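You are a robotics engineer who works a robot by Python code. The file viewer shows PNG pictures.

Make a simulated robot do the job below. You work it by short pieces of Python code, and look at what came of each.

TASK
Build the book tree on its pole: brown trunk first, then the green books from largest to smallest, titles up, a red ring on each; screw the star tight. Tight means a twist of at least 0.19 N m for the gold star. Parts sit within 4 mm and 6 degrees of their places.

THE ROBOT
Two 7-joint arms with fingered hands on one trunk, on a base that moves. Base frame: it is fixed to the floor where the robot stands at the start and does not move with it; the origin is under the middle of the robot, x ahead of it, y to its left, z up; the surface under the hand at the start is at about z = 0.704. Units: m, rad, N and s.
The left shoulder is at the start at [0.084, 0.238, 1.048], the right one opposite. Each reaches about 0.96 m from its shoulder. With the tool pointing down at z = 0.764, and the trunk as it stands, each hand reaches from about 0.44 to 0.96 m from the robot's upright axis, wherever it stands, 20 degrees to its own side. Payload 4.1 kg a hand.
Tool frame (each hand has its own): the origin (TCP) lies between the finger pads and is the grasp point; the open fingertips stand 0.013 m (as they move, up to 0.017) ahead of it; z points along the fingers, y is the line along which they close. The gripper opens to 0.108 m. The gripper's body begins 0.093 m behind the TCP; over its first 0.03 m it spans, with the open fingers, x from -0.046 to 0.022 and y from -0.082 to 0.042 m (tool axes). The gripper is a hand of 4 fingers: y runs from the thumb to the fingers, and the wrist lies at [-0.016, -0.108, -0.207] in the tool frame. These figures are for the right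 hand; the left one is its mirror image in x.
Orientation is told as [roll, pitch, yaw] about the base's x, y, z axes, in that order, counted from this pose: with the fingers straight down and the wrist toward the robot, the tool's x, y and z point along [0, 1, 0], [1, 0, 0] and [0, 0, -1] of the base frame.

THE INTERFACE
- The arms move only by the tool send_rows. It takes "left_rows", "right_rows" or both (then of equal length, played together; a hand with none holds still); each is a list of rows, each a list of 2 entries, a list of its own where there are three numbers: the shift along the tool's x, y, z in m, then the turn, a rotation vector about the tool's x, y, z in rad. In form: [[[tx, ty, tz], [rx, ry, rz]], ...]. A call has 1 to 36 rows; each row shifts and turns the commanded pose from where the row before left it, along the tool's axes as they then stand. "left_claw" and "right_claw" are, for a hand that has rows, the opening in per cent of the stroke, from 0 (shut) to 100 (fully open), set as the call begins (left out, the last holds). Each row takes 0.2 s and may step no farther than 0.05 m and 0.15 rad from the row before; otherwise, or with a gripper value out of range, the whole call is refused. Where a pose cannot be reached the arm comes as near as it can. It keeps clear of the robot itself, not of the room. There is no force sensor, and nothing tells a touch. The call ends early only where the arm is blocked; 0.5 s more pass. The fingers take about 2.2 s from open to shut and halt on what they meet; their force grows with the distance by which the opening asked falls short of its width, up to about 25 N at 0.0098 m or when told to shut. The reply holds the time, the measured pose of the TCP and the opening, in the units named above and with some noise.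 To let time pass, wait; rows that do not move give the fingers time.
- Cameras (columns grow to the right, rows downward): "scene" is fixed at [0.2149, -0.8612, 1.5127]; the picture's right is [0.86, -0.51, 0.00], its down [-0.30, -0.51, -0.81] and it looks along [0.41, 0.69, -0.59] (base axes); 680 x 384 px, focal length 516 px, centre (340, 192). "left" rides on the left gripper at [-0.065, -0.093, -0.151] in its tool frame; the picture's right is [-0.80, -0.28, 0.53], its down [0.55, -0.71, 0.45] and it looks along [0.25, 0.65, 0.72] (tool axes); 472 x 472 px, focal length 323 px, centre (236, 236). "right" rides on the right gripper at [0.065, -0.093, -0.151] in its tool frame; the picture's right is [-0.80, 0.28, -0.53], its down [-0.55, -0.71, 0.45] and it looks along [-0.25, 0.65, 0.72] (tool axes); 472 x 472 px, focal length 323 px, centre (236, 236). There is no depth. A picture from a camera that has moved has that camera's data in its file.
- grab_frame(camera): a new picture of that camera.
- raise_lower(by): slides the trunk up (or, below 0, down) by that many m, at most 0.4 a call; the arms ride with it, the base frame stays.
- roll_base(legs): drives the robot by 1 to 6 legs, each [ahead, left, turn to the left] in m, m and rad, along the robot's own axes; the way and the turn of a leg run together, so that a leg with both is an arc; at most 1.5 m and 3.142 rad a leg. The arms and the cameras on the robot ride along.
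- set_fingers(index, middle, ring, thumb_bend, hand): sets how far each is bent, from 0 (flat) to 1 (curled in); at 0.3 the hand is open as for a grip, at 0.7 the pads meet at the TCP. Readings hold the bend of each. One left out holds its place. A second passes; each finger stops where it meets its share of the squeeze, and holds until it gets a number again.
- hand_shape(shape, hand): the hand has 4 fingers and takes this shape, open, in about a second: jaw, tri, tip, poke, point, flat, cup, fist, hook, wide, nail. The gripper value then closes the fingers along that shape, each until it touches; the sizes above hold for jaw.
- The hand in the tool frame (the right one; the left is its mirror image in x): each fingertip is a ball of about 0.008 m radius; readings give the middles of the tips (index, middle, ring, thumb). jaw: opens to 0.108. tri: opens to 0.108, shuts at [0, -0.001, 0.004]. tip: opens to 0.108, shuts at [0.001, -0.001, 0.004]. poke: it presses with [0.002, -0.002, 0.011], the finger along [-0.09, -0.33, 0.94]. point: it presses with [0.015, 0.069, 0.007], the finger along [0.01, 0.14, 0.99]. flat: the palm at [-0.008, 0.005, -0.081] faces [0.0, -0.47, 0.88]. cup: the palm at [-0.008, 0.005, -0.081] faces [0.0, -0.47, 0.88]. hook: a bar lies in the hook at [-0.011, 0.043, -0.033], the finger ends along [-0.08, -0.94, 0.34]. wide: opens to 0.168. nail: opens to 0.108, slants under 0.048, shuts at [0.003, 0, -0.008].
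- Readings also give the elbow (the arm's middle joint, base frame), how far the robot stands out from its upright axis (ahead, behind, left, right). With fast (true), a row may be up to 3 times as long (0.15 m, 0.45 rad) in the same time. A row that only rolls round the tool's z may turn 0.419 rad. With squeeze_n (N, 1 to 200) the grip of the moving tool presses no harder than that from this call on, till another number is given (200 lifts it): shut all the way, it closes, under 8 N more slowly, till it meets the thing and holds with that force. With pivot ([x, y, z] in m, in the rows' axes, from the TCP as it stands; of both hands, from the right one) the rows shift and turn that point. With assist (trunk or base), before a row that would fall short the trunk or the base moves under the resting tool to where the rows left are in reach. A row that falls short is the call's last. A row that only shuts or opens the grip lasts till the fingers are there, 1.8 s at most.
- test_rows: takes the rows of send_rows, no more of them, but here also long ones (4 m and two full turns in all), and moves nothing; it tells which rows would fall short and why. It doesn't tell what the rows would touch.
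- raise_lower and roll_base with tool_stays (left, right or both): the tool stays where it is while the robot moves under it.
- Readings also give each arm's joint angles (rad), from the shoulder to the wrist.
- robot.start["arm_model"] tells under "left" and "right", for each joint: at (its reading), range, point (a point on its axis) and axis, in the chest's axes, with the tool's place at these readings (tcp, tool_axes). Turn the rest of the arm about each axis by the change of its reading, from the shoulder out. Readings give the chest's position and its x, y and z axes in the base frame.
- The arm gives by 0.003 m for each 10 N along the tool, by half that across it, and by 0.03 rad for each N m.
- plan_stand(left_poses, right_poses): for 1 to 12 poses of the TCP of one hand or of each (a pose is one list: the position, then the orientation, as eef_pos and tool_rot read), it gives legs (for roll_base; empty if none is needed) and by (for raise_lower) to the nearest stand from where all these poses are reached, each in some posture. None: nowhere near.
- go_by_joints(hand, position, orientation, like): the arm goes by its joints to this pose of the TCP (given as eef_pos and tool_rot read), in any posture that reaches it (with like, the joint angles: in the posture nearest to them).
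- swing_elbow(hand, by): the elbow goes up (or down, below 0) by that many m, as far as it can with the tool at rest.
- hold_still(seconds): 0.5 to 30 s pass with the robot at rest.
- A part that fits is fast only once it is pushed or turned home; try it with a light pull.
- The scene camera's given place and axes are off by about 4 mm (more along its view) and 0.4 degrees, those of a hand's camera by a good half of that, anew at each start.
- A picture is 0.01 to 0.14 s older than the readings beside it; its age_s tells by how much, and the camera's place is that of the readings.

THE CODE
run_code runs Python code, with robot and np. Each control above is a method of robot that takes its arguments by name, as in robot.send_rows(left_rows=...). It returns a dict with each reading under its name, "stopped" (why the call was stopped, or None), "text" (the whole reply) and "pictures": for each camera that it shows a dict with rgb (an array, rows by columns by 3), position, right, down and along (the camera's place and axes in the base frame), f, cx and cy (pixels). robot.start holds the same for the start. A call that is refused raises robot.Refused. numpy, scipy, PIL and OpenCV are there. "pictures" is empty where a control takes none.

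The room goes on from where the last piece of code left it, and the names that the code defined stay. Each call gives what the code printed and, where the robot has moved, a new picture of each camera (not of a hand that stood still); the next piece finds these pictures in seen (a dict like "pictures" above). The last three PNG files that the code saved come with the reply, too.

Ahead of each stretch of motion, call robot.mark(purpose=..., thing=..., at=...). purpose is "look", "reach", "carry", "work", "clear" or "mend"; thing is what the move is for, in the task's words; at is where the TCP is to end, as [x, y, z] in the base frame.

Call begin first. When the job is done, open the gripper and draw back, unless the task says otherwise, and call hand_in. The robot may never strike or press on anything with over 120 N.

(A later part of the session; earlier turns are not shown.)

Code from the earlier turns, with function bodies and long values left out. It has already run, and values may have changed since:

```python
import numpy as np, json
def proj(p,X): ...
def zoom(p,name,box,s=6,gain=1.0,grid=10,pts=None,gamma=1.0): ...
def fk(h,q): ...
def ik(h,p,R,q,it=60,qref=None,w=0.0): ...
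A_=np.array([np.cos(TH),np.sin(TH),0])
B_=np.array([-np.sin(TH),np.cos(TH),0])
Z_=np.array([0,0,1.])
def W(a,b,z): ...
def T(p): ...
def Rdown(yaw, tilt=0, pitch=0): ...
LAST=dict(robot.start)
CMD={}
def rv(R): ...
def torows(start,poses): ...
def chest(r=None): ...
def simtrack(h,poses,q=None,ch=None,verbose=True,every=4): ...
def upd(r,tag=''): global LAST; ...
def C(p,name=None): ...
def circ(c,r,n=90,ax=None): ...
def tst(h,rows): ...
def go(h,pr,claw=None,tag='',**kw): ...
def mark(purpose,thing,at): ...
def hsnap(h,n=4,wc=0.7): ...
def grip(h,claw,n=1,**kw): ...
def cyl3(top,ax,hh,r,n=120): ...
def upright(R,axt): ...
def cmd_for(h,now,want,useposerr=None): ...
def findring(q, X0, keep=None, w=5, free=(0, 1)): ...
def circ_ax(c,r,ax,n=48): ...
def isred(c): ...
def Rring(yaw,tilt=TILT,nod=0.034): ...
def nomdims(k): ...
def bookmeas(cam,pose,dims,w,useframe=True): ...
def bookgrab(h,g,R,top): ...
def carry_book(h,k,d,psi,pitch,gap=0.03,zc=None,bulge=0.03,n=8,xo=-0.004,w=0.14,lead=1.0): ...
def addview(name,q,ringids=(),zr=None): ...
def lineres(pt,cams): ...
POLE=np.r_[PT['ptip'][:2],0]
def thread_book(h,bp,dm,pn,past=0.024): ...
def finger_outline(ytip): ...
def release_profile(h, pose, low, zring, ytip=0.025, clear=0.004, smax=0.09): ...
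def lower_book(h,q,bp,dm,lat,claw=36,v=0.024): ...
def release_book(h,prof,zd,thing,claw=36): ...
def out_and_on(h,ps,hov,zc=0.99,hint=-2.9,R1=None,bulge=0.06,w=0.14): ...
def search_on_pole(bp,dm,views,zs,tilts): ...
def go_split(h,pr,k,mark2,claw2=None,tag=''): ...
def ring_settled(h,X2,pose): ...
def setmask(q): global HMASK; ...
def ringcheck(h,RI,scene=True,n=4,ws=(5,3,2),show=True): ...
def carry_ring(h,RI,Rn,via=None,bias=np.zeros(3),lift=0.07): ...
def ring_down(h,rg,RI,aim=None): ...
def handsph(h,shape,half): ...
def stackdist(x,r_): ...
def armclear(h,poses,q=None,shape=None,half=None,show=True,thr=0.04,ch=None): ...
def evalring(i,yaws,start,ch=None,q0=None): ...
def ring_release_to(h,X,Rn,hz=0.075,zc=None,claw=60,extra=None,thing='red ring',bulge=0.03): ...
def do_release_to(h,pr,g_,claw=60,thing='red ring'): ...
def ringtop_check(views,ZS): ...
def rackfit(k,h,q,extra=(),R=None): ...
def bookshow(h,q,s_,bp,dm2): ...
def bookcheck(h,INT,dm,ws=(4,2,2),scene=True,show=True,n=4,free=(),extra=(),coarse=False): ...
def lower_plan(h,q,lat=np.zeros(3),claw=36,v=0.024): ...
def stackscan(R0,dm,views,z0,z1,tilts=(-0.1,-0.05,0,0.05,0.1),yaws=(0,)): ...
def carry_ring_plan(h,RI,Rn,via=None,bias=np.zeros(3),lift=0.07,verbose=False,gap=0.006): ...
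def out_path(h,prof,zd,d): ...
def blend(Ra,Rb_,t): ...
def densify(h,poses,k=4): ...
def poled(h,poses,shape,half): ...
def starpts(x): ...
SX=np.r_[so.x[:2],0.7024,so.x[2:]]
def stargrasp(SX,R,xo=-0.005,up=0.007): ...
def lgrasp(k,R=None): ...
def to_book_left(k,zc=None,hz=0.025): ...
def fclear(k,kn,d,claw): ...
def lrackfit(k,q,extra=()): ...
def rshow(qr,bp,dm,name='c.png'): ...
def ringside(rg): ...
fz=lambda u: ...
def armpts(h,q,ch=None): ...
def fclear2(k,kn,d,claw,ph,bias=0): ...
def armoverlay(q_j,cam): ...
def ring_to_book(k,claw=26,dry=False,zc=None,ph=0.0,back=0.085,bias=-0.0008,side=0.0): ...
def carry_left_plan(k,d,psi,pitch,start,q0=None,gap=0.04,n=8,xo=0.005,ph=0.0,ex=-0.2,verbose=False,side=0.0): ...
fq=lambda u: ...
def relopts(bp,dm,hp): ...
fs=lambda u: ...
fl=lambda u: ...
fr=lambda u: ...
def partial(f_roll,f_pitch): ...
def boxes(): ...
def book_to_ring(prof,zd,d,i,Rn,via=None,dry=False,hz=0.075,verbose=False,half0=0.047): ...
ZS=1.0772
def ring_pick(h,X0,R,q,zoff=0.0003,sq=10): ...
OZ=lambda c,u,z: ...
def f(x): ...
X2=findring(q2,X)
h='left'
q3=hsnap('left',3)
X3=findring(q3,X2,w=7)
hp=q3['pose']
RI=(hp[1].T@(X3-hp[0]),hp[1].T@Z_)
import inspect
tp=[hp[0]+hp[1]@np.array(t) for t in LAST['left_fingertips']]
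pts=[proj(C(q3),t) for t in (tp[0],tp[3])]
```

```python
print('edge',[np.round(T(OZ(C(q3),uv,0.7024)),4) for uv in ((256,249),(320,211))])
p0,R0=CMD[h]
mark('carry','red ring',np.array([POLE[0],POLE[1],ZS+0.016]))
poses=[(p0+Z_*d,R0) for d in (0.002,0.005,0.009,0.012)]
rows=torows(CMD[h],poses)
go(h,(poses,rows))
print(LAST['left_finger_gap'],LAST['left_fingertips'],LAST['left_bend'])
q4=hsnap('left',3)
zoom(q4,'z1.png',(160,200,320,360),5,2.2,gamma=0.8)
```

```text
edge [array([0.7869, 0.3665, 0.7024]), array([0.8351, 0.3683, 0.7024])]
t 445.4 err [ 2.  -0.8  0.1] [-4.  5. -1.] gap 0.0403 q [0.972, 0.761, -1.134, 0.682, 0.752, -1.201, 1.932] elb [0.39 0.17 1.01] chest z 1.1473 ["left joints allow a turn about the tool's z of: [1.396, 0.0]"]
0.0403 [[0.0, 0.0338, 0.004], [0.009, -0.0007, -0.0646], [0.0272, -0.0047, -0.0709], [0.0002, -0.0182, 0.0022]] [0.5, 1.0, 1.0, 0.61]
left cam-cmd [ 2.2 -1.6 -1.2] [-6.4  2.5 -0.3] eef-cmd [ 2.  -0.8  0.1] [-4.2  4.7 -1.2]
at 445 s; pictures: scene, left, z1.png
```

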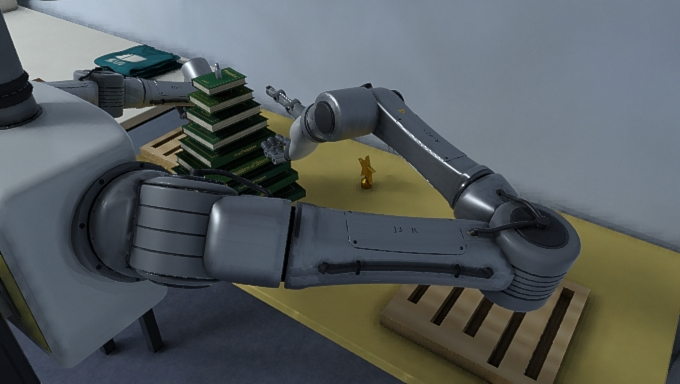

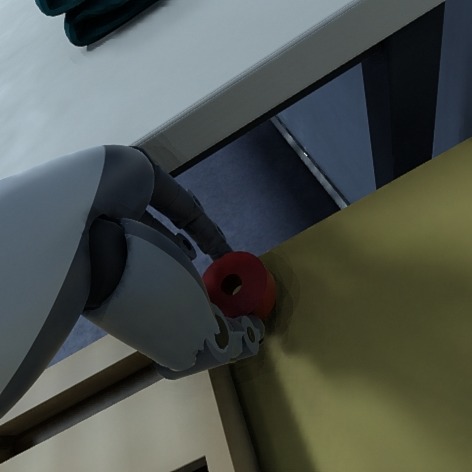

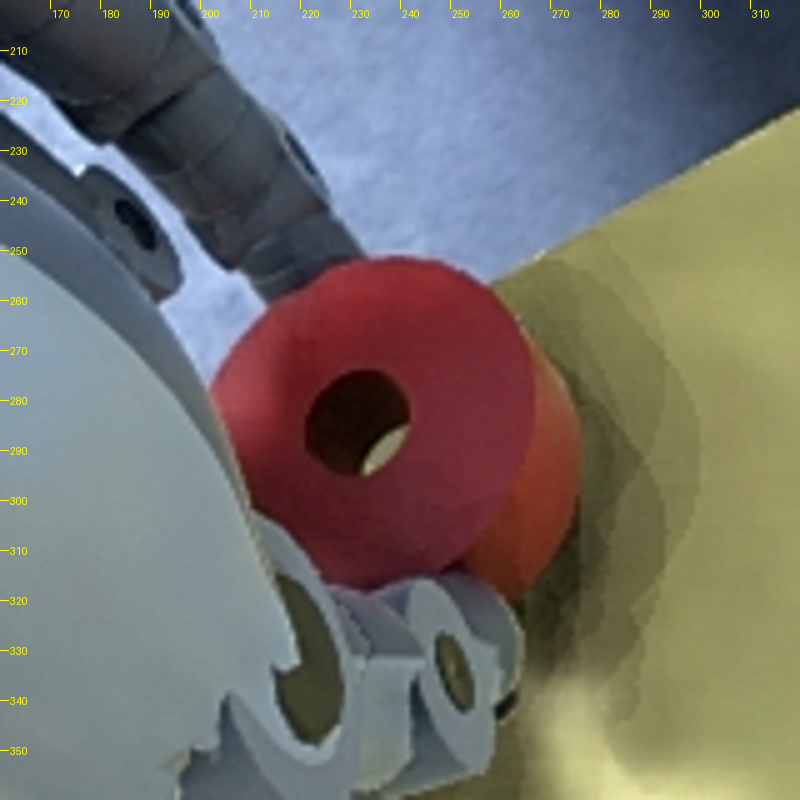

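```python
hp=q4['pose']
X4=findring(q4,hp[0]+hp[1]@RI[0],w=5)
RI=(hp[1].T@(X4-hp[0]),RI[1])
print(RI)
pr=carry_ring_plan(h,RI,Rring(-0.55,-0.15,nod=0.02),lift=0.10,verbose=True)
print(len(pr[0]))
for p,R in pr[0]: print(np.round(T(p),3), end=' ')
```

```text
ring at [0.5557 0.6299] moved mm [-3.3  3.7] n 49 med 0.25
(array([0.0022, 0.0156, 0.0104]), array([-0.1452, -0.0207, -0.9892]))
0 tcp [0.77 0.33 0.73] [ 0.98  0.76 -1.13  0.68  0.75 -1.21  1.93] e0.000 elb [0.39 0.17 1.02] wr [0.72 0.23 0.94] pole 0.26
2 tcp [0.77 0.33 0.75] [ 0.98  0.81 -1.11  0.76  0.74 -1.26  1.94] e0.000 elb [0.38 0.18 1.03] wr [0.72 0.23 0.96] pole 0.27
4 tcp [0.77 0.33 0.79] [ 1.    0.87 -1.08  0.88  0.75 -1.35  1.93] e0.000 elb [0.38 0.2  1.04] wr [0.72 0.23 1.  ] pole 0.28
6 tcp [0.75 0.31 0.85] [ 0.97  1.04 -1.02  1.22  0.76 -1.43  1.89] e0.000 elb [0.35 0.25 1.07] wr [0.69 0.21 1.06] pole 0.29
8 tcp [0.73 0.27 0.89] [ 0.93  1.17 -0.98  1.51  0.79 -1.41  1.79] e0.000 elb [0.31 0.28 1.09] wr [0.64 0.2  1.09] pole 0.26
10 tcp [0.7  0.24 0.93] [ 0.91  1.29 -0.95  1.72  0.85 -1.35  1.65] e0.000 elb [0.28 0.3  1.12] wr [0.6  0.18 1.13] pole 0.24
12 tcp [0.68 0.2  0.96] [ 0.92  1.38 -0.92  1.87  0.94 -1.28  1.49] e0.000 elb [0.26 0.32 1.15] wr [0.57 0.17 1.17] pole 0.23
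14 tcp [0.66 0.16 1.  ] [ 0.95  1.46 -0.88  1.98  1.07 -1.2   1.3 ] e0.000 elb [0.24 0.32 1.17] wr [0.54 0.17 1.2 ] pole 0.22
16 tcp [0.64 0.13 1.03] [ 0.99  1.51 -0.84  2.05  1.24 -1.15  1.08] e0.000 elb [0.23 0.33 1.19] wr [0.53 0.16 1.24] pole 0.23
18 tcp [0.61 0.09 1.07] [ 1.06  1.54 -0.79  2.09  1.43 -1.14  0.85] e0.000 elb [0.23 0.33 1.21] wr [0.51 0.15 1.27] pole 0.25
20 tcp [0.59 0.06 1.11] [ 1.13  1.53 -0.74  2.09  1.64 -1.18  0.61] e0.000 elb [0.23 0.32 1.22] wr [0.51 0.13 1.31] pole 0.27
22 tcp [0.56 0.01 1.14] [ 1.22  1.49 -0.69  2.12  1.79 -1.25  0.51] e0.000 elb [0.25 0.31 1.23] wr [0.5  0.1  1.35] pole 0.28
24 tcp [ 0.52 -0.06  1.16] [ 1.32  1.44 -0.69  2.27  1.76 -1.28  0.75] e0.000 elb [0.27 0.3  1.24] wr [0.46 0.04 1.36] pole 0.28
26 tcp [ 0.5  -0.08  1.14] [ 1.33  1.41 -0.72  2.37  1.69 -1.26  0.86] e0.000 elb [0.28 0.3  1.24] wr [0.44 0.01 1.34] pole 0.26
n 27 q [ 1.33  1.41 -0.72  2.37  1.69 -1.26  0.86] margin 0.15 arm-pole 0.22 hand-pole (np.float64(0.027), 26, 7)
near: {'table2': (0.015, 'index', 0), 'lrack': (0.011, 'ttip', 0), 'pole': (0.016, 'itip', 26)}
every row is in reach
27
[0.765 0.332 0.733] [0.765 0.332 0.74 ] [0.765 0.332 0.754] [0.765 0.332 0.766] [0.765 0.332 0.793] [0.762 0.326 0.832] [0.75  0.308 0.853] [0.739 0.29  0.871] [0.728 0.272 0.889] [0.716 0.254 0.907] [0.705 0.236 0.925] [0.693 0.218 0.943] [0.682 0.2   0.961] [0.67  0.182 0.979] [0.659 0.164 0.997] [0.648 0.146 1.015] [0.636 0.128 1.033] [0.625 0.11  1.051] [0.613 0.092 1.069] [0.602 0.074 1.088] [0.591 0.056 1.106] [0.579 0.038 1.124] [0.561 0.009 1.141] [ 0.541 -0.023  1.153] [ 0.52  -0.056  1.158] [ 0.506 -0.078  1.149] [ 0.502 -0.084  1.14 ]
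at 445 s; pictures: scene
```

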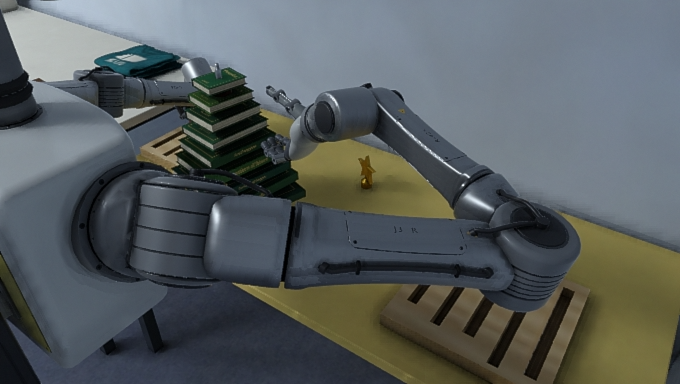

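```python
cpos=np.array(q4['position'])
dirv=X4-cpos
X4b=cpos+dirv*((0.7182+0.012-cpos[2])/dirv[2])
RI=(hp[1].T@(X4b-hp[0]),RI[1])
print(RI)
try:
    out=ringcheck(h,RI,scene=False,show=False)
    print(out[1])
except Exception as e:
    import traceback; traceback.print_exc()
```

```text
(array([-0.0025,  0.008 , -0.0009]), array([-0.1452, -0.0207, -0.9892]))
left cam-cmd [ 2.2 -1.6 -1.2] [-6.4  2.5 -0.3] eef-cmd [ 2.  -0.8  0.1] [-4.2  4.7 -1.2]
ring fit n [50, 48, 10] med 0.11
bottom hole - pole mm [251.8 428.5] z 0.7184 tilt [0.4 0.9] in tool [-0.0023  0.0075 -0.005 ] [-0.151 -0.007 -0.988]
(array([-0.0023,  0.0075, -0.005 ]), array([-0.1515, -0.007 , -0.9884]))
at 445 s; pictures: none, as the robot has not moved
```

```python
RI=(np.array([-0.0025,0.008,-0.001]),np.array([-0.1452,-0.0207,-0.9892]))
pr=carry_ring_plan(h,RI,Rring(-0.55,-0.15,nod=0.02),lift=0.10,verbose=False)
print(len(pr[0]),np.round(T(pr[0][-1][0]),4))
# clearance of held ring from stack/pole along the path
for p,R in pr[0][-8:]:
    c=p+R@RI[0]
    print(np.round(T(c),3),'r',round(float(np.hypot(c[0]-POLE[0],c[1]-POLE[1])),3),'bottom',round(c[2]-0.016,4))
```

```text
n 27 q [ 1.31  1.39 -0.74  2.36  1.65 -1.25  0.86] margin 0.15 arm-pole 0.22 hand-pole (np.float64(0.024), 26, 7)
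near: {'table2': (0.015, 'index', 0), 'lrack': (0.011, 'ttip', 0), 'pole': (0.011, 'itip', 26), 'stack': (0.036, 'itip', 26)}
every row is in reach
27 [ 0.5103 -0.0849  1.1279]
[0.615 0.07  1.078] r 0.189 bottom 1.0625
[0.603 0.051 1.096] r 0.166 bottom 1.0798
[0.591 0.032 1.113] r 0.144 bottom 1.0971
[0.573 0.003 1.13 ] r 0.11 bottom 1.1142
[ 0.553 -0.03   1.142] r 0.072 bottom 1.1256
[ 0.533 -0.063  1.147] r 0.032 bottom 1.1308
[ 0.519 -0.086  1.138] r 0.006 bottom 1.1218
[ 0.516 -0.091  1.129] r 0.0 bottom 1.1131
at 445 s; pictures: scene
```

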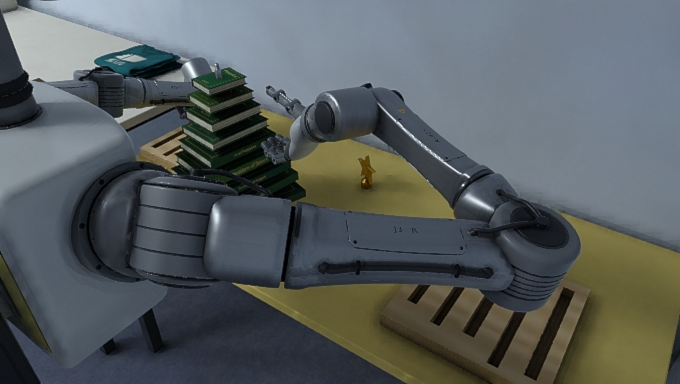

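```python
mark('carry','red ring',pr[0][-1][0]-Z_*0.034)
go(h,pr)
print(LAST['left_finger_gap'])
rg,RI,q,s_=ringcheck(h,RI)
ringside(rg)
```

```text
t 452.0 err [-1.5 -0.2  1.4] [-1. -1. -5.] gap 0.0398 q [1.307, 1.403, -0.742, 2.375, 1.653, -1.236, 0.86] elb [0.28 0.3  1.23] chest z 1.1465 ["left joints allow a turn about the tool's z of: [3.665, -2.967]"]
0.0398
left cam-cmd [ 0.4 -1.  -0.7] [-1.3  1.3 -5.2] eef-cmd [-1.5 -0.2  1.4] [-1.3 -0.5 -5.2]
ring fit n [80, 48, 7, 50] med 0.12
bottom hole - pole mm [-0.8  0.6] z 1.1165 tilt [ 2.4 -0.2] in tool [-0.0021  0.0079 -0.004 ] [-0.127  0.017 -0.992]
right cam-cmd [-1.5 -1.9  0.1] [-1.4  1.7  0.6] eef-cmd [-1.8  0.  -1.2] [-0.6  0.6  1.7]
at 452 s; pictures: scene, left, a.png, b.png, c.png
```

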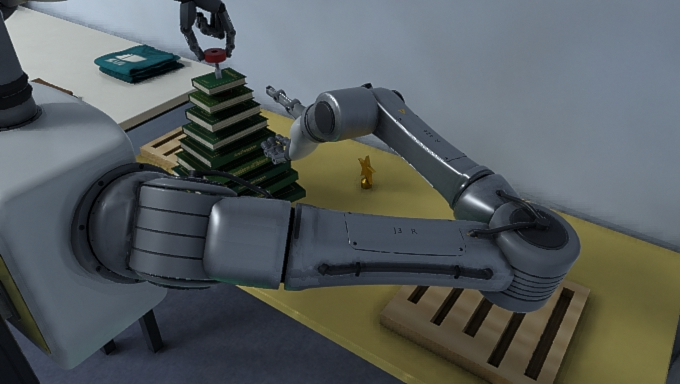

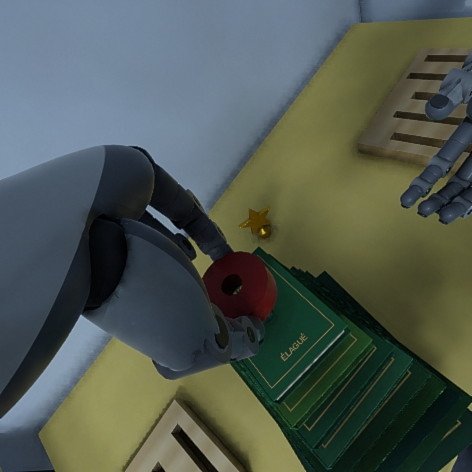

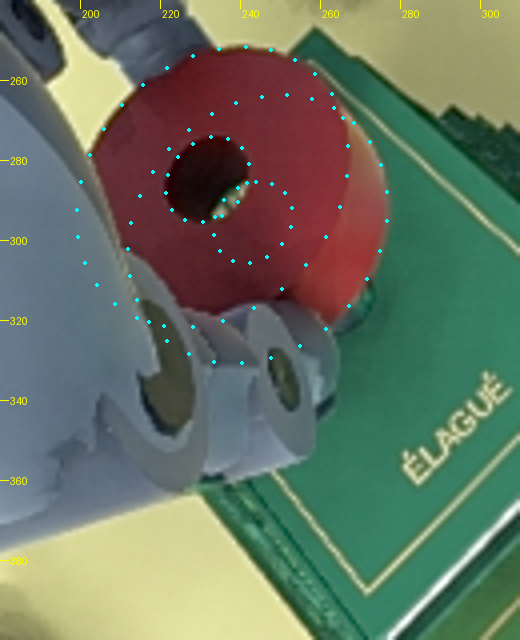

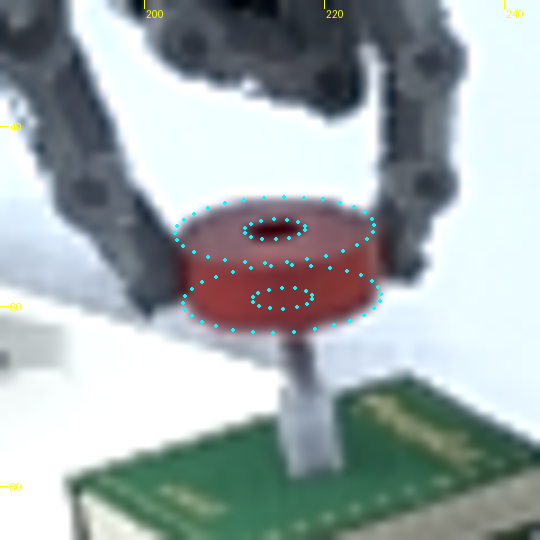

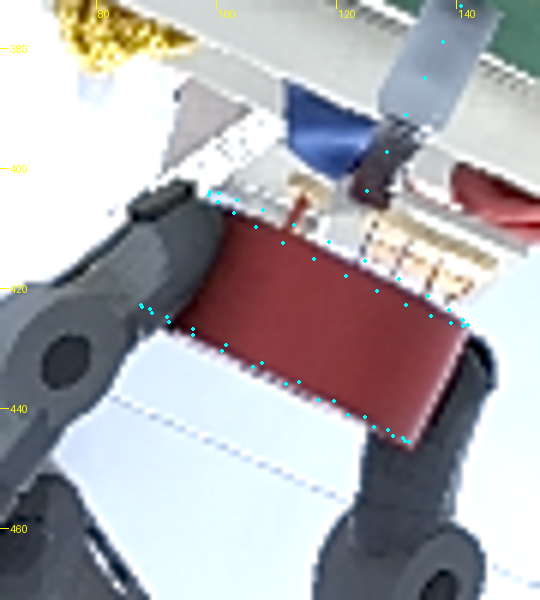

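```python
out=ring_down(h,rg,RI)
print(LAST['left_finger_gap'],LAST['stopped'])
rg2,RI2,q,s_=ringcheck(h,RI)
ringside(rg2)
```

```text
near: {'pole': (0.006, 'itip', 6), 'stack': (-0.002, 'itip', 6)}
t 453.9 err [-0.1 -0.6 -0. ] [ 1. -1. -5.] gap 0.0397 q [1.225, 1.398, -0.773, 2.417, 1.552, -1.183, 0.878] elb [0.28 0.3  1.21] chest z 1.1465 ["left joints allow a turn about the tool's z of: [3.665, -2.967]"]
left cam-cmd [ 0.1 -0.8  0.2] [-1.2 -0.3 -5.1] eef-cmd [-0.1 -0.6 -0. ] [ 0.6 -0.8 -5.2]
ring fit n [76, 0, 0] med 0.07
bottom hole - pole mm [-0.4 -0.1] z 1.0806 tilt [ 0.7 -0.9] in tool [-0.003   0.0068 -0.0055] [-0.152 -0.002 -0.988]
0.0397 None
left cam-cmd [ 0.1 -0.8  0.2] [-1.2 -0.3 -5.1] eef-cmd [-0.1 -0.6 -0. ] [ 0.6 -0.8 -5.2]
ring fit n [77, 0, 0, 27] med 0.12
bottom hole - pole mm [ 0.1 -0.3] z 1.0798 tilt [ 0.2 -0.7] in tool [-0.0028  0.0073 -0.0047] [-0.154 -0.01  -0.988]
right cam-cmd [-1.  -1.7 -0.7] [-1.7  1.   1.5] eef-cmd [-1.9 -0.4 -1. ] [-0.6  0.4  0.7]
at 454 s; pictures: scene, left, a.png, b.png, c.png
```

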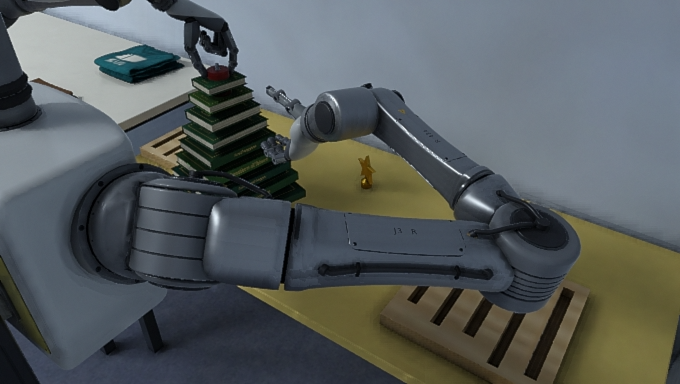

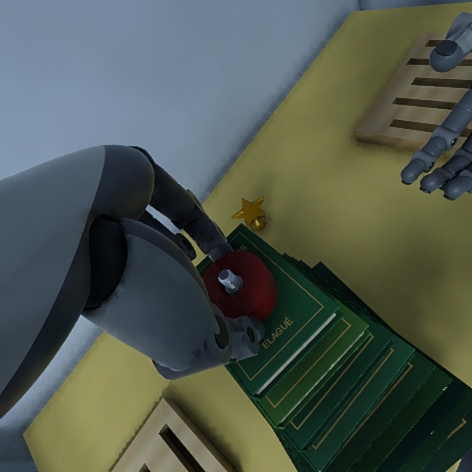

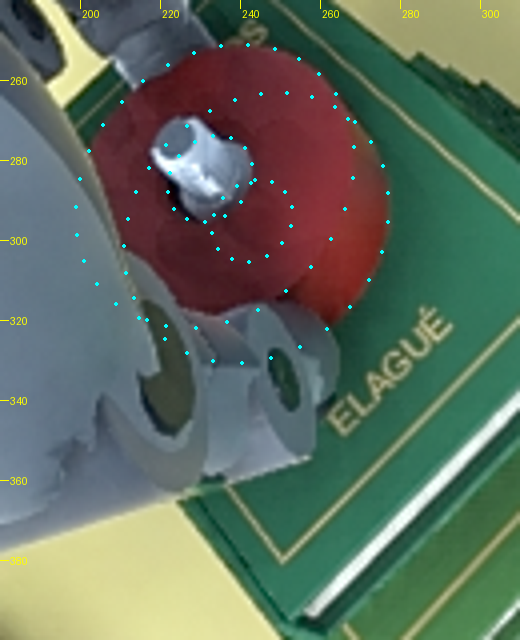

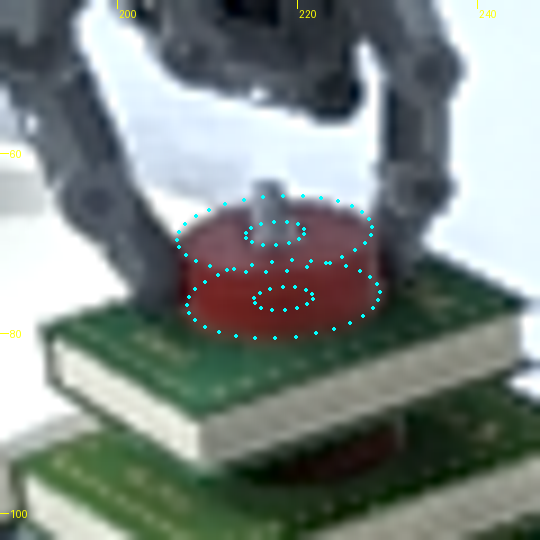

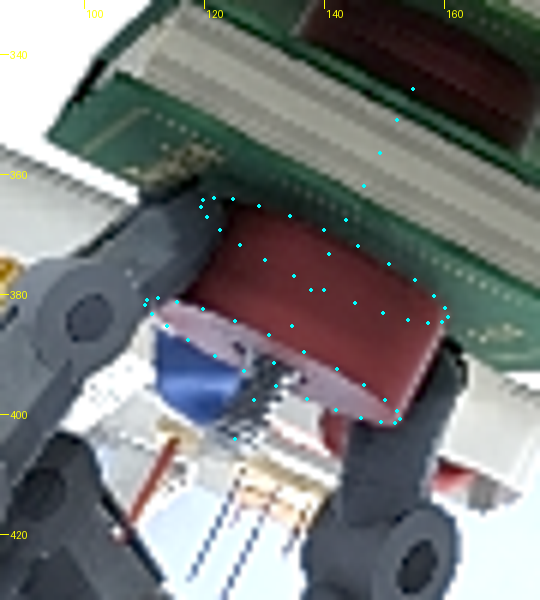

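```python
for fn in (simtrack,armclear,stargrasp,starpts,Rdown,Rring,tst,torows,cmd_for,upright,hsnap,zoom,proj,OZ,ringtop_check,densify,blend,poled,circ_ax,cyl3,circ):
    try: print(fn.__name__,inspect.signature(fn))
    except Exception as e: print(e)
am=robot.start['arm_model']
for s in ('left','right'):
    print(s,[np.round(j['range'],2).tolist() for j in am[s]['joints']] if 'joints' in am[s] else am[s].keys())
print(SX, T(SX[:3]))
Rs=Rdown(SX[3]-np.pi/2); gs=stargrasp(SX,Rs); print(np.round(Rs,3),gs,T(gs) if np.ndim(gs)==1 else None)
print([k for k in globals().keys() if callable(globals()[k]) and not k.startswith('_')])
```

```text
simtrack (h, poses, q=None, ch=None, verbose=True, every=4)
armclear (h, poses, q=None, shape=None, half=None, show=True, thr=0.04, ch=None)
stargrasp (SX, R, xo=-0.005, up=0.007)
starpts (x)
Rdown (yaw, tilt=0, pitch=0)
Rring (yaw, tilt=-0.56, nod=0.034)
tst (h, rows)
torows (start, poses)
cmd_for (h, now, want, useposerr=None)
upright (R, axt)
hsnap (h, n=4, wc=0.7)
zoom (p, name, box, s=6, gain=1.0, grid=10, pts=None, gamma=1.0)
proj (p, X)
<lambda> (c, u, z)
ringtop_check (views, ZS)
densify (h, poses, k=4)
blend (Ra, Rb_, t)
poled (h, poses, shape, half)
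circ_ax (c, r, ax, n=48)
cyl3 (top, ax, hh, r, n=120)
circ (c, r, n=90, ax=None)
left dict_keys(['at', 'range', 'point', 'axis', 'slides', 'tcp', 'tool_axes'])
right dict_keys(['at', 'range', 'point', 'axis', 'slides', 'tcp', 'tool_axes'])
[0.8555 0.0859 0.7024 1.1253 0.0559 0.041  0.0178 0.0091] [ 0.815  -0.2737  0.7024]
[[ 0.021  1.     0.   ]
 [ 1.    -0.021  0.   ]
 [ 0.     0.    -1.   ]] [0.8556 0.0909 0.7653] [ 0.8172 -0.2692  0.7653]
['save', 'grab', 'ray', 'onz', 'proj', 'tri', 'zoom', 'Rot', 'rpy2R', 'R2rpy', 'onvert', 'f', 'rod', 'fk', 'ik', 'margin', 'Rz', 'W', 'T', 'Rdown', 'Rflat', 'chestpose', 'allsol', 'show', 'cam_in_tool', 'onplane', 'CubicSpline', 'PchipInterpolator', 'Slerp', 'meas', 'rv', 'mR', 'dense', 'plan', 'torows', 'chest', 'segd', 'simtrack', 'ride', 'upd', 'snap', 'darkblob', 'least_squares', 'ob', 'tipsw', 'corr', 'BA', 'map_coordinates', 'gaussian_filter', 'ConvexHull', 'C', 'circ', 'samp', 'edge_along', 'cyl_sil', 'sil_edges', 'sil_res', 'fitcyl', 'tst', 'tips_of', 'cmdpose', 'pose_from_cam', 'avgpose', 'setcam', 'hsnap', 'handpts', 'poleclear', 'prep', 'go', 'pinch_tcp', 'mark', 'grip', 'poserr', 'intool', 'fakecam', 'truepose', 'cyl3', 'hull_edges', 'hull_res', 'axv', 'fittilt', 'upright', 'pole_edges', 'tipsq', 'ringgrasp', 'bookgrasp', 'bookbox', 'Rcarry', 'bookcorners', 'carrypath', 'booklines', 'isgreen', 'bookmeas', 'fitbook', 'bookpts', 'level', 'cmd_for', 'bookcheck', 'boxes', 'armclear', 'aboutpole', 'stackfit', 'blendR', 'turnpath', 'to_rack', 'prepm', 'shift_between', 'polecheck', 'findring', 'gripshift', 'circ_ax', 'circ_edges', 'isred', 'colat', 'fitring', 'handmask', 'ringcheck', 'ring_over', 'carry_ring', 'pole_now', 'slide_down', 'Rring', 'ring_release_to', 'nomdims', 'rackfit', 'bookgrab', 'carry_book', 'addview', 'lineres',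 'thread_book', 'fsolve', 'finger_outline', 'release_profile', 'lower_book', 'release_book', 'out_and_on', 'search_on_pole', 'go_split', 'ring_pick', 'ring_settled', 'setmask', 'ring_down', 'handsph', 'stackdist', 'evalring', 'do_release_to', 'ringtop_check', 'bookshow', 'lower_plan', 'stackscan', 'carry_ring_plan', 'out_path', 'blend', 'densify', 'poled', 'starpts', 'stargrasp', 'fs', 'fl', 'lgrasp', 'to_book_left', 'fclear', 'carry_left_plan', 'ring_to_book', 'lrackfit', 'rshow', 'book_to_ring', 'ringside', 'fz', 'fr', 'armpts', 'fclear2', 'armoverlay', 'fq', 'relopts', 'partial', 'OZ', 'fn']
at 454 s; pictures: none, as the robot has not moved
```

```python
print(np.round(am['right']['range'],2))
print(chest())
print(np.round(T(np.array(LAST['chest position'])),3))
```

```text
[[-1.15  2.97]
 [-0.4   2.57]
 [-2.57  2.57]
 [ 0.03  2.51]
 [-2.86  2.86]
 [-2.01  2.01]
 [-3.    3.  ]]
(array([ 0.1109, -0.239 ,  1.1465]), array([[ 0.9111, -0.4121,  0.003 ],
       [ 0.4121,  0.9111,  0.0012],
       [-0.0033,  0.0001,  1.    ]]))
[ 0.003 -0.263  1.146]
at 454 s; pictures: none, as the robot has not moved
```

```python
ch0=chest()
qR=np.array(LAST['right_joint angles'])
p0,R0=CMD['right']
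print(np.round(T(p0),3),np.round(R0,2))
def trk(h,poses,q,ch):
    out=[];q=np.array(q)
    for p,R in poses:
        pl=ch[1].T@(p-ch[0]); Rl=ch[1].T@R
        r=ik(h,pl,Rl,q)
        out.append(r); q=r[0] if isinstance(r,tuple) else r
    return out
r=ik('right',ch0[1].T@(p0-ch0[0]),ch0[1].T@R0,qR); print(r)
r=simtrack('right',[(p0,R0)],q=qR,ch=ch0,verbose=True); print(r)
print(fk('right',qR))
```

```text
[ 0.486 -0.271  1.056] [[ 0.98 -0.01 -0.18]
 [ 0.18  0.07  0.98]
 [ 0.01 -1.    0.07]]
(array([ 0.9629,  1.099 , -0.8384,  2.1673, -1.5141,  0.7475, -0.1853]), np.float64(9.18463223716866e-05))
0 tcp [ 0.49 -0.27  1.06] [ 0.96  1.1  -0.84  2.17 -1.51  0.75 -0.19] e0.000 elb [ 0.33 -0.79  1.09] wr [ 0.42 -0.47  1.15] pole 0.40
(array([ 0.9633,  1.0992, -0.839 ,  2.1672, -1.514 ,  0.7472, -0.1854]), np.float64(0.3978628210849764), np.float64(0.3461189779980547))
(array([ 0.4783, -0.0079, -0.0919]), array([[ 0.9708,  0.0288,  0.238 ],
       [-0.2394,  0.0668,  0.9686],
       [ 0.012 , -0.9974,  0.0717]]), array([[ 0.066 , -0.1661, -0.0035],
       [ 0.0837, -0.237 ,  0.0053],
       [ 0.1489, -0.3295, -0.0141],
       [ 0.327 , -0.5277, -0.057 ],
       [ 0.3933, -0.4406, -0.0433],
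       [ 0.4101, -0.2117,  0.001 ],
       [ 0.4216, -0.167 , -0.0289]]), array([[-0.0011, -0.9555,  0.2951],
       [-0.5746, -0.2409, -0.7822],
       [ 0.5676, -0.8058, -0.1687],
       [ 0.0351, -0.1811,  0.9828],
       [ 0.3469,  0.9245,  0.158 ],
       [-0.9351,  0.328 ,  0.1344],
       [ 0.2074,  0.8138, -0.543 ]]))
at 454 s; pictures: none, as the robot has not moved
```

```python
def trk(h,poses,q,ch):
    Q=[];E=[];q=np.array(q)
    for p,R in poses:
        q,e=ik(h,ch[1].T@(p-ch[0]),ch[1].T@R,q)
        Q.append(q.copy());E.append(e)
    return np.array(Q),np.array(E)
PT=np.array([POLE[0],POLE[1],1.094+0.063])
rng=np.array(am['right']['range'])
for dz in (0,0.1,0.2):
    ch=(ch0[0]+Z_*dz,ch0[1])
    # find posture at yaw 0.6 from a natural seed
    y0=0.6
    q,e=ik('right',ch[1].T@(PT-ch[0]),ch[1].T@Rdown(y0),np.array([1.2,1.2,-0.7,2.0,-1.6,1.0,0.0]),it=300)
    print('dz',dz,'seed',np.round(q,2),round(float(e),4))
    for sgn in (1,-1):
        ys=y0+sgn*np.arange(0,4.5,0.1)
        Q,E=trk('right',[(PT,Rdown(y)) for y in ys],q,ch)
        for i in range(0,len(ys),5):
            f_=fk('right',Q[i]); el=T(ch[0]+ch[1]@f_[2][3])
            print('   y %.1f'%ys[i],np.round(Q[i],2),'e %.4f'%E[i],'m %.2f'%np.min(np.minimum(Q[i]-rng[:,0],rng[:,1]-Q[i])),'elb',np.round(el,2))
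```

```text
dz 0 seed [ 1.88  0.47 -1.08  1.52 -1.74  1.41 -2.23] 0.0
   y 0.6 [ 1.88  0.47 -1.08  1.52 -1.74  1.41 -2.23] e 0.0000 m 0.60 elb [ 0.45 -0.49  1.31]
   y 1.1 [ 1.75  0.48 -0.98  1.46 -1.57  1.29 -2.84] e 0.0000 m 0.16 elb [ 0.46 -0.51  1.26]
   y 1.6 [ 1.57  0.27 -0.65  1.26 -1.57  1.54 -2.99] e 0.1431 m 0.01 elb [ 0.47 -0.46  1.18]
   y 2.1 [ 1.61  0.07 -0.46  0.89 -1.57  1.81 -2.99] e 0.3254 m 0.01 elb [ 0.46 -0.39  1.17]
   y 2.6 [ 1.96 -0.14 -0.48  0.04 -1.55  2.   -2.99] e 0.5874 m 0.01 elb [ 0.39 -0.28  1.27]
   y 3.1 [ 1.92 -0.26 -2.56  0.22  1.45  2.   -2.9 ] e 0.7235 m 0.01 elb [ 0.39 -0.26  1.19]
   y 3.6 [ 1.78 -0.36 -2.48  0.22  1.54  2.   -2.87] e 0.7932 m 0.01 elb [ 0.38 -0.24  1.13]
   y 4.1 [ 1.7  -0.39 -1.24  0.22  1.57  2.   -2.83] e 0.6729 m 0.01 elb [ 0.36 -0.23  1.13]
   y 4.6 [ 2.7  -0.39  2.56  0.98  0.66  1.99 -1.42] e 0.1229 m 0.01 elb [ 0.23 -0.19  1.37]
   y 0.6 [ 1.88  0.47 -1.08  1.52 -1.74  1.41 -2.23] e 0.0000 m 0.60 elb [ 0.45 -0.49  1.31]
   y 0.1 [ 2.    0.39 -1.16  1.46 -1.78  1.63 -1.75] e 0.0000 m 0.38 elb [ 0.43 -0.45  1.34]
   y -0.4 [ 2.09  0.27 -1.23  1.29 -1.74  1.87 -1.36] e 0.0000 m 0.14 elb [ 0.41 -0.4   1.35]
   y -0.9 [ 2.19  0.15 -1.41  1.03 -1.52  2.   -1.04] e 0.0002 m 0.01 elb [ 0.39 -0.34  1.36]
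   y -1.4 [ 2.37  0.02 -1.93  0.75 -0.94  2.   -0.83] e 0.0003 m 0.01 elb [ 0.34 -0.29  1.38]
   y -1.9 [ 2.4  -0.16 -2.56  0.49 -0.22  2.   -0.64] e 0.0632 m 0.01 elb [ 0.33 -0.25  1.34]
   y -2.4 [ 2.35 -0.11 -2.56  0.47  0.25  2.   -0.1 ] e 0.1893 m 0.01 elb [ 0.35 -0.26  1.34]
   y -2.9 [ 2.2  -0.09 -2.56  0.37  0.28  2.    0.46] e 0.0842 m 0.01 elb [ 0.38 -0.29  1.3 ]
   y -3.4 [ 2.33  0.1  -2.51  0.84  0.4   1.8   0.83] e 0.0000 m 0.06 elb [ 0.37 -0.33  1.38]
dz 0.1 seed [ 1.77  0.45 -1.18  1.64 -1.88  1.31 -2.12] 0.0001
   y 0.6 [ 1.77  0.45 -1.18  1.64 -1.88  1.31 -2.12] e 0.0001 m 0.70 elb [ 0.46 -0.5   1.36]
   y 1.1 [ 1.65  0.48 -1.12  1.57 -1.67  1.13 -2.77] e 0.0000 m 0.23 elb [ 0.47 -0.52  1.32]
   y 1.6 [ 1.44  0.32 -0.83  1.38 -1.57  1.36 -2.99] e 0.1457 m 0.01 elb [ 0.47 -0.49  1.23]
   y 2.1 [ 1.43  0.09 -0.61  1.03 -1.57  1.69 -2.99] e 0.3333 m 0.01 elb [ 0.46 -0.41  1.21]
   y 2.6 [ 1.7  -0.13 -0.58  0.32 -1.56  1.91 -2.99] e 0.5675 m 0.01 elb [ 0.43 -0.31  1.28]
   y 3.1 [ 1.9  -0.35 -1.05  0.04 -1.18  2.   -2.99] e 0.7227 m 0.01 elb [ 0.36 -0.22  1.3 ]
   y 3.6 [ 1.76 -0.32 -2.54  0.49  1.54  2.   -2.99] e 0.8027 m 0.01 elb [ 0.39 -0.26  1.23]
   y 4.1 [ 1.47 -0.28 -1.19  0.49  1.54  2.   -2.99] e 0.6944 m 0.01 elb [ 0.4  -0.28  1.17]
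   y 4.6 [ 1.53 -0.39  0.44  1.49  0.67  2.   -2.52] e 0.4992 m 0.01 elb [ 0.39 -0.27  1.21]
   y 0.6 [ 1.77  0.45 -1.18  1.64 -1.88  1.31 -2.12] e 0.0001 m 0.70 elb [ 0.46 -0.5   1.36]
   y 0.1 [ 1.87  0.35 -1.24  1.58 -1.92  1.58 -1.62] e 0.0000 m 0.43 elb [ 0.45 -0.45  1.38]
   y -0.4 [ 1.93  0.22 -1.27  1.41 -1.86  1.83 -1.23] e 0.0000 m 0.18 elb [ 0.44 -0.39  1.39]
   y -0.9 [ 1.98  0.1  -1.34  1.15 -1.7   2.   -0.9 ] e 0.0002 m 0.01 elb [ 0.42 -0.35  1.39]
   y -1.4 [ 2.11  0.01 -1.64  0.87 -1.27  2.   -0.6 ] e 0.0002 m 0.01 elb [ 0.39 -0.3   1.41]
   y -1.9 [ 2.21 -0.1  -2.13  0.66 -0.63  2.   -0.38] e 0.0011 m 0.01 elb [ 0.37 -0.27  1.41]
   y -2.4 [ 2.23 -0.15 -2.56  0.6  -0.03  2.   -0.07] e 0.0095 m 0.01 elb [ 0.37 -0.26  1.4 ]
   y -2.9 [ 2.21 -0.06 -2.54  0.72  0.19  1.89  0.38] e 0.0000 m 0.03 elb [ 0.38 -0.29  1.41]
   y -3.4 [ 2.27  0.07 -2.52  1.01  0.38  1.59  0.74] e 0.0000 m 0.05 elb [ 0.38 -0.33  1.45]
dz 0.2 seed [ 1.65  0.4  -1.3   1.69 -2.04  1.22 -2.02] 0.0
   y 0.6 [ 1.65  0.4  -1.3   1.69 -2.04  1.22 -2.02] e 0.0000 m 0.79 elb [ 0.47 -0.49  1.41]
   y 1.1 [ 1.57  0.47 -1.28  1.61 -1.78  0.97 -2.71] e 0.0000 m 0.29 elb [ 0.47 -0.53  1.38]
   y 1.6 [ 1.36  0.36 -1.03  1.41 -1.57  1.16 -2.99] e 0.1585 m 0.01 elb [ 0.47 -0.51  1.3 ]
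   y 2.1 [ 1.3   0.11 -0.76  1.05 -1.57  1.54 -2.99] e 0.3583 m 0.01 elb [ 0.45 -0.43  1.26]
   y 2.6 [ 1.56 -0.16 -0.71  0.31 -1.56  1.79 -2.99] e 0.5966 m 0.01 elb [ 0.42 -0.31  1.33]
   y 3.1 [ 1.72 -0.36 -1.47  0.04 -0.91  1.91 -2.99] e 0.7506 m 0.01 elb [ 0.37 -0.23  1.33]
   y 3.6 [ 1.43 -0.39 -2.56  0.17  1.54  2.   -2.85] e 0.8384 m 0.01 elb [ 0.37 -0.27  1.22]
   y 4.1 [ 1.38 -0.39 -0.97  0.17  1.62  2.   -2.69] e 0.7091 m 0.01 elb [ 0.37 -0.26  1.25]
   y 4.6 [ 1.22 -0.39  0.22  1.46  0.95  2.   -2.27] e 0.4909 m 0.01 elb [ 0.38 -0.29  1.22]
   y 0.6 [ 1.65  0.4  -1.3   1.69 -2.04  1.22 -2.02] e 0.0000 m 0.79 elb [ 0.47 -0.49  1.41]
   y 0.1 [ 1.72  0.28 -1.31  1.63 -2.08  1.53 -1.53] e 0.0000 m 0.47 elb [ 0.47 -0.44  1.42]
   y -0.4 [ 1.75  0.15 -1.31  1.45 -2.02  1.81 -1.15] e 0.0000 m 0.20 elb [ 0.46 -0.39  1.41]
   y -0.9 [ 1.76  0.03 -1.31  1.2  -1.91  2.   -0.83] e 0.0002 m 0.01 elb [ 0.44 -0.35  1.4 ]
   y -1.4 [ 1.87 -0.05 -1.51  0.91 -1.53  2.   -0.5 ] e 0.0002 m 0.01 elb [ 0.42 -0.31  1.42]
   y -1.9 [ 1.92 -0.12 -1.77  0.66 -1.08  2.   -0.21] e 0.0002 m 0.01 elb [ 0.41 -0.28  1.42]
   y -2.4 [ 1.89 -0.13 -1.92  0.53 -0.73  2.    0.16] e 0.0000 m 0.01 elb [ 0.41 -0.29  1.41]
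   y -2.9 [ 1.82 -0.02 -1.84  0.61 -0.58  1.86  0.65] e 0.0000 m 0.15 elb [ 0.43 -0.33  1.4 ]
   y -3.4 [ 1.78  0.15 -1.78  0.87 -0.49  1.54  1.12] e 0.0000 m 0.47 elb [ 0.46 -0.39  1.41]
at 454 s; pictures: none, as the robot has not moved
```

```python
def sweep(da,db,dz,seed,y0=1.15,y1=-5.2,show=False,hh='right'):
    ch=(ch0[0]+Z_*dz+A_*da+B_*db,ch0[1])
    q,e=ik(hh,ch[1].T@(PT-ch[0]),ch[1].T@Rdown(y0),np.array(seed,float),it=300)
    ys=np.arange(y0,y1,-0.1)
    Q,E=trk(hh,[(PT,Rdown(y)) for y in ys],q,ch)
    M=np.min(np.minimum(Q-rng[:,0],rng[:,1]-Q),axis=1)
    sp=np.r_[0,np.linalg.norm(np.diff(Q,axis=0),axis=1)/0.1]
    if show:
        for i in range(0,len(ys),4):
            f_=fk(hh,Q[i]); el=T(ch[0]+ch[1]@f_[2][3])
            print('   y %.1f'%ys[i],np.round(Q[i],2),'e %.4f'%E[i],'m %.2f'%M[i],'sp %.1f'%sp[i],'elb',np.round(el,2))
    bad=np.where((E>0.001)|(M<0.03))[0]
    return ys[bad[0]] if len(bad) else y1, M.min(), sp.max(), Q[:,5].max()
for dz in (0.289,):
    for da in (0,-0.08,-0.16):
        for db in (0,0.1,0.2,0.3):
            print(dz,da,db,np.round(sweep(da,db,dz,[1.6,0.45,-1.3,1.6,-1.8,1.0,-2.7]),2))
sweep(0,0,0.289,[1.6,0.45,-1.3,1.6,-1.8,1.0,-2.7],show=True)
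print('elbow-up seed')
sweep(0,0,0.289,[2.0,0.6,-1.7,1.6,-1.9,0.7,-2.7],show=True)
```

```text
0.289 0 0 [-0.75  0.01  6.07  2.  ]
0.289 0 0.1 [-0.55  0.01  7.65  2.  ]
0.289 0 0.2 [1.15 0.01 9.1  2.  ]
0.289 0 0.3 [1.15 0.01 4.55 2.  ]
0.289 -0.08 0 [1.15 0.01 8.02 1.99]
0.289 -0.08 0.1 [1.15 0.01 4.01 2.  ]
0.289 -0.08 0.2 [1.15 0.01 2.8  2.  ]
0.289 -0.08 0.3 [1.15 0.01 3.27 2.  ]
0.289 -0.16 0 [ 1.15  0.01 11.64  1.9 ]
0.289 -0.16 0.1 [ 1.15  0.01 13.1   1.94]
0.289 -0.16 0.2 [ 1.15  0.01 10.67  2.  ]
0.289 -0.16 0.3 [1.15 0.01 2.39 2.  ]
   y 1.1 [ 1.45  0.42 -1.36  1.57 -1.88  0.85 -2.77] e 0.0001 m 0.23 sp 0.0 elb [ 0.47 -0.52  1.42]
   y 0.7 [ 1.49  0.38 -1.36  1.67 -2.16  1.08 -2.16] e 0.0000 m 0.70 sp 1.6 elb [ 0.47 -0.5   1.43]
   y 0.3 [ 1.51  0.29 -1.34  1.67 -2.28  1.37 -1.73] e 0.0000 m 0.59 sp 1.2 elb [ 0.47 -0.47  1.43]
   y -0.1 [ 1.52  0.18 -1.32  1.58 -2.29  1.64 -1.41] e 0.0000 m 0.37 sp 1.1 elb [ 0.47 -0.43  1.42]
   y -0.5 [ 1.52  0.06 -1.29  1.42 -2.26  1.86 -1.14] e 0.0000 m 0.15 sp 1.0 elb [ 0.46 -0.39  1.41]
   y -0.9 [ 1.54 -0.03 -1.27  1.21 -2.17  2.   -0.87] e 0.0002 m 0.01 sp 1.3 elb [ 0.44 -0.35  1.41]
   y -1.3 [ 1.63 -0.1  -1.39  0.96 -1.89  2.   -0.58] e 0.0002 m 0.01 sp 1.2 elb [ 0.43 -0.32  1.43]
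   y -1.7 [ 1.68 -0.17 -1.5   0.71 -1.61  2.   -0.34] e 0.0002 m 0.01 sp 1.2 elb [ 0.42 -0.29  1.43]
   y -2.1 [ 1.7  -0.21 -1.63  0.51 -1.31  2.   -0.1 ] e 0.0005 m 0.01 sp 1.1 elb [ 0.41 -0.28  1.43]
   y -2.5 [ 1.66 -0.21 -1.65  0.39 -1.12  1.99  0.21] e 0.0000 m 0.01 sp 0.9 elb [ 0.41 -0.28  1.41]
   y -2.9 [ 1.59 -0.13 -1.56  0.46 -1.02  1.9   0.6 ] e 0.0000 m 0.11 sp 1.2 elb [ 0.43 -0.32  1.41]
   y -3.3 [ 1.52  0.01 -1.47  0.66 -0.96  1.7   1.02] e 0.0000 m 0.30 sp 1.4 elb [ 0.45 -0.37  1.4 ]
   y -3.7 [ 1.46  0.15 -1.42  0.89 -0.95  1.44  1.42] e 0.0000 m 0.55 sp 1.4 elb [ 0.46 -0.42  1.39]
   y -4.1 [ 1.43  0.28 -1.41  1.12 -1.01  1.15  1.83] e 0.0000 m 0.68 sp 1.4 elb [ 0.47 -0.47  1.39]
   y -4.5 [ 1.45  0.38 -1.47  1.32 -1.13  0.85  2.3 ] e 0.0000 m 0.70 sp 1.7 elb [ 0.47 -0.51  1.41]
   y -4.9 [ 1.6   0.43 -1.64  1.48 -1.35  0.58  2.96] e 0.0000 m 0.04 sp 2.3 elb [ 0.47 -0.51  1.47]
elbow-up seed
   y 1.1 [ 1.7   0.42 -1.69  1.56 -1.7   0.57 -2.67] e 0.0000 m 0.33 sp 0.0 elb [ 0.47 -0.5   1.5 ]
   y 0.7 [ 1.77  0.36 -1.68  1.65 -2.03  0.8  -1.95] e 0.0000 m 0.76 sp 1.7 elb [ 0.47 -0.47  1.53]
   y 0.3 [ 1.8   0.28 -1.65  1.64 -2.08  1.1  -1.53] e 0.0000 m 0.68 sp 1.2 elb [ 0.46 -0.43  1.52]
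   y -0.1 [ 1.81  0.17 -1.63  1.55 -2.01  1.35 -1.23] e 0.0000 m 0.57 sp 1.0 elb [ 0.46 -0.39  1.52]
   y -0.5 [ 1.8   0.07 -1.61  1.39 -1.9   1.56 -0.98] e 0.0000 m 0.45 sp 1.0 elb [ 0.45 -0.36  1.5 ]
   y -0.9 [ 1.78 -0.02 -1.59  1.18 -1.79  1.74 -0.77] e 0.0000 m 0.27 sp 0.9 elb [ 0.44 -0.33  1.48]
   y -1.3 [ 1.74 -0.1  -1.56  0.95 -1.68  1.88 -0.56] e 0.0000 m 0.13 sp 0.9 elb [ 0.43 -0.31  1.46]
   y -1.7 [ 1.7  -0.17 -1.53  0.71 -1.58  1.98 -0.34] e 0.0000 m 0.02 sp 0.9 elb [ 0.42 -0.29  1.44]
   y -2.1 [ 1.7  -0.21 -1.63  0.51 -1.31  2.   -0.1 ] e 0.0005 m 0.01 sp 1.1 elb [ 0.41 -0.28  1.43]
   y -2.5 [ 1.66 -0.21 -1.65  0.39 -1.12  1.99  0.21] e 0.0000 m 0.01 sp 0.9 elb [ 0.41 -0.28  1.41]
   y -2.9 [ 1.59 -0.13 -1.56  0.46 -1.02  1.9   0.6 ] e 0.0000 m 0.11 sp 1.2 elb [ 0.43 -0.32  1.41]
   y -3.3 [ 1.52  0.01 -1.47  0.66 -0.96  1.7   1.02] e 0.0000 m 0.30 sp 1.4 elb [ 0.45 -0.37  1.4 ]
   y -3.7 [ 1.46  0.15 -1.42  0.89 -0.95  1.44  1.42] e 0.0000 m 0.55 sp 1.4 elb [ 0.46 -0.42  1.39]
   y -4.1 [ 1.43  0.28 -1.41  1.12 -1.01  1.15  1.83] e 0.0000 m 0.68 sp 1.4 elb [ 0.47 -0.47  1.39]
   y -4.5 [ 1.45  0.38 -1.47  1.32 -1.13  0.85  2.3 ] e 0.0000 m 0.70 sp 1.7 elb [ 0.47 -0.51  1.41]
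   y -4.9 [ 1.6   0.43 -1.64  1.48 -1.35  0.58  2.96] e 0.0000 m 0.04 sp 2.3 elb [ 0.47 -0.51  1.47]
at 454 s; pictures: none, as the robot has not moved
```

```python
def rows_for(start,poses):
    rows=[];p,R=start
    for p2,R2 in poses:
        rows.append([(R.T@(p2-p)).tolist(),np.asarray(rv(R.T@R2)).tolist()])
        p,R=p2,R2
    return rows
Rs=Rdown(SX[3]-np.pi/2); gs=stargrasp(SX,Rs)
def tpath(dz,y0,y1,step=0.3):
    P=PT-Z_*dz
    poses=[(W(0.66,-0.30,0.99),blend(CMD['right'][1],Rs,0.6)),(gs+Z_*0.09,Rs),(gs,Rs),(gs+Z_*0.09,Rs),((gs+P)/2+Z_*0.1,Rdown((y0-0.445)/2)),(P,Rdown(y0))]
    for y in np.linspace(y0,y1,int(np.ceil(abs(y1-y0)/step))+1)[1:]: poses.append((P,Rdown(y)))
    return poses
for dz in (0.1,0.2,0.285):
    poses=tpath(dz,1.1,-4.6)
    r=robot.test_rows(right_rows=rows_for(CMD['right'],poses))
    print(dz,len(poses),r['text'][:700])
```

```text
0.1 25 right hand would fall short: row 10, 11, 12, 13, 14, 15, 16, 17, 18, 19, 20, 21, 22, 23, 24, 25 (row 10: the arm would meet the other arm; short by 0.0 m and 0.262 rad; another posture of the arm reaches the last pose; with assist the robot looks for a place from which the rows are in reach)
right fingertips at the last pose, as now bent (base frame): [[0.471, 0.171, 1.051], [0.487, 0.18, 1.052], [0.502, 0.189, 1.056], [0.539, 0.086, 1.053]]
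0.2 25 right hand would fall short: row 10, 11, 12, 13, 14, 15, 16, 17, 18, 19, 20, 21, 22, 23, 24, 25 (row 10: the arm would meet the other arm; short by 0.0 m and 0.105 rad; another posture of the arm reaches the last pose; with assist the robot looks for a place from which the rows are in reach)
right fingertips at the last pose, as now bent (base frame): [[0.471, 0.171, 0.951], [0.487, 0.18, 0.952], [0.502, 0.189, 0.956], [0.539, 0.085, 0.953]]
0.285 25 right hand would fall short: row 10, 11, 12, 13, 14, 15, 16, 17, 18, 19, 20, 21, 22, 23, 24, 25 (row 10: the arm would meet the other arm; short by 0.0 m and 0.052 rad; another posture of the arm reaches the last pose; with assist the robot looks for a place from which the rows are in reach)
right fingertips at the last pose, as now bent (base frame): [[0.471, 0.17, 0.866], [0.487, 0.18, 0.867], [0.502, 0.189, 0.871], [0.539, 0.085, 0.868]]
at 454 s; pictures: scene
```

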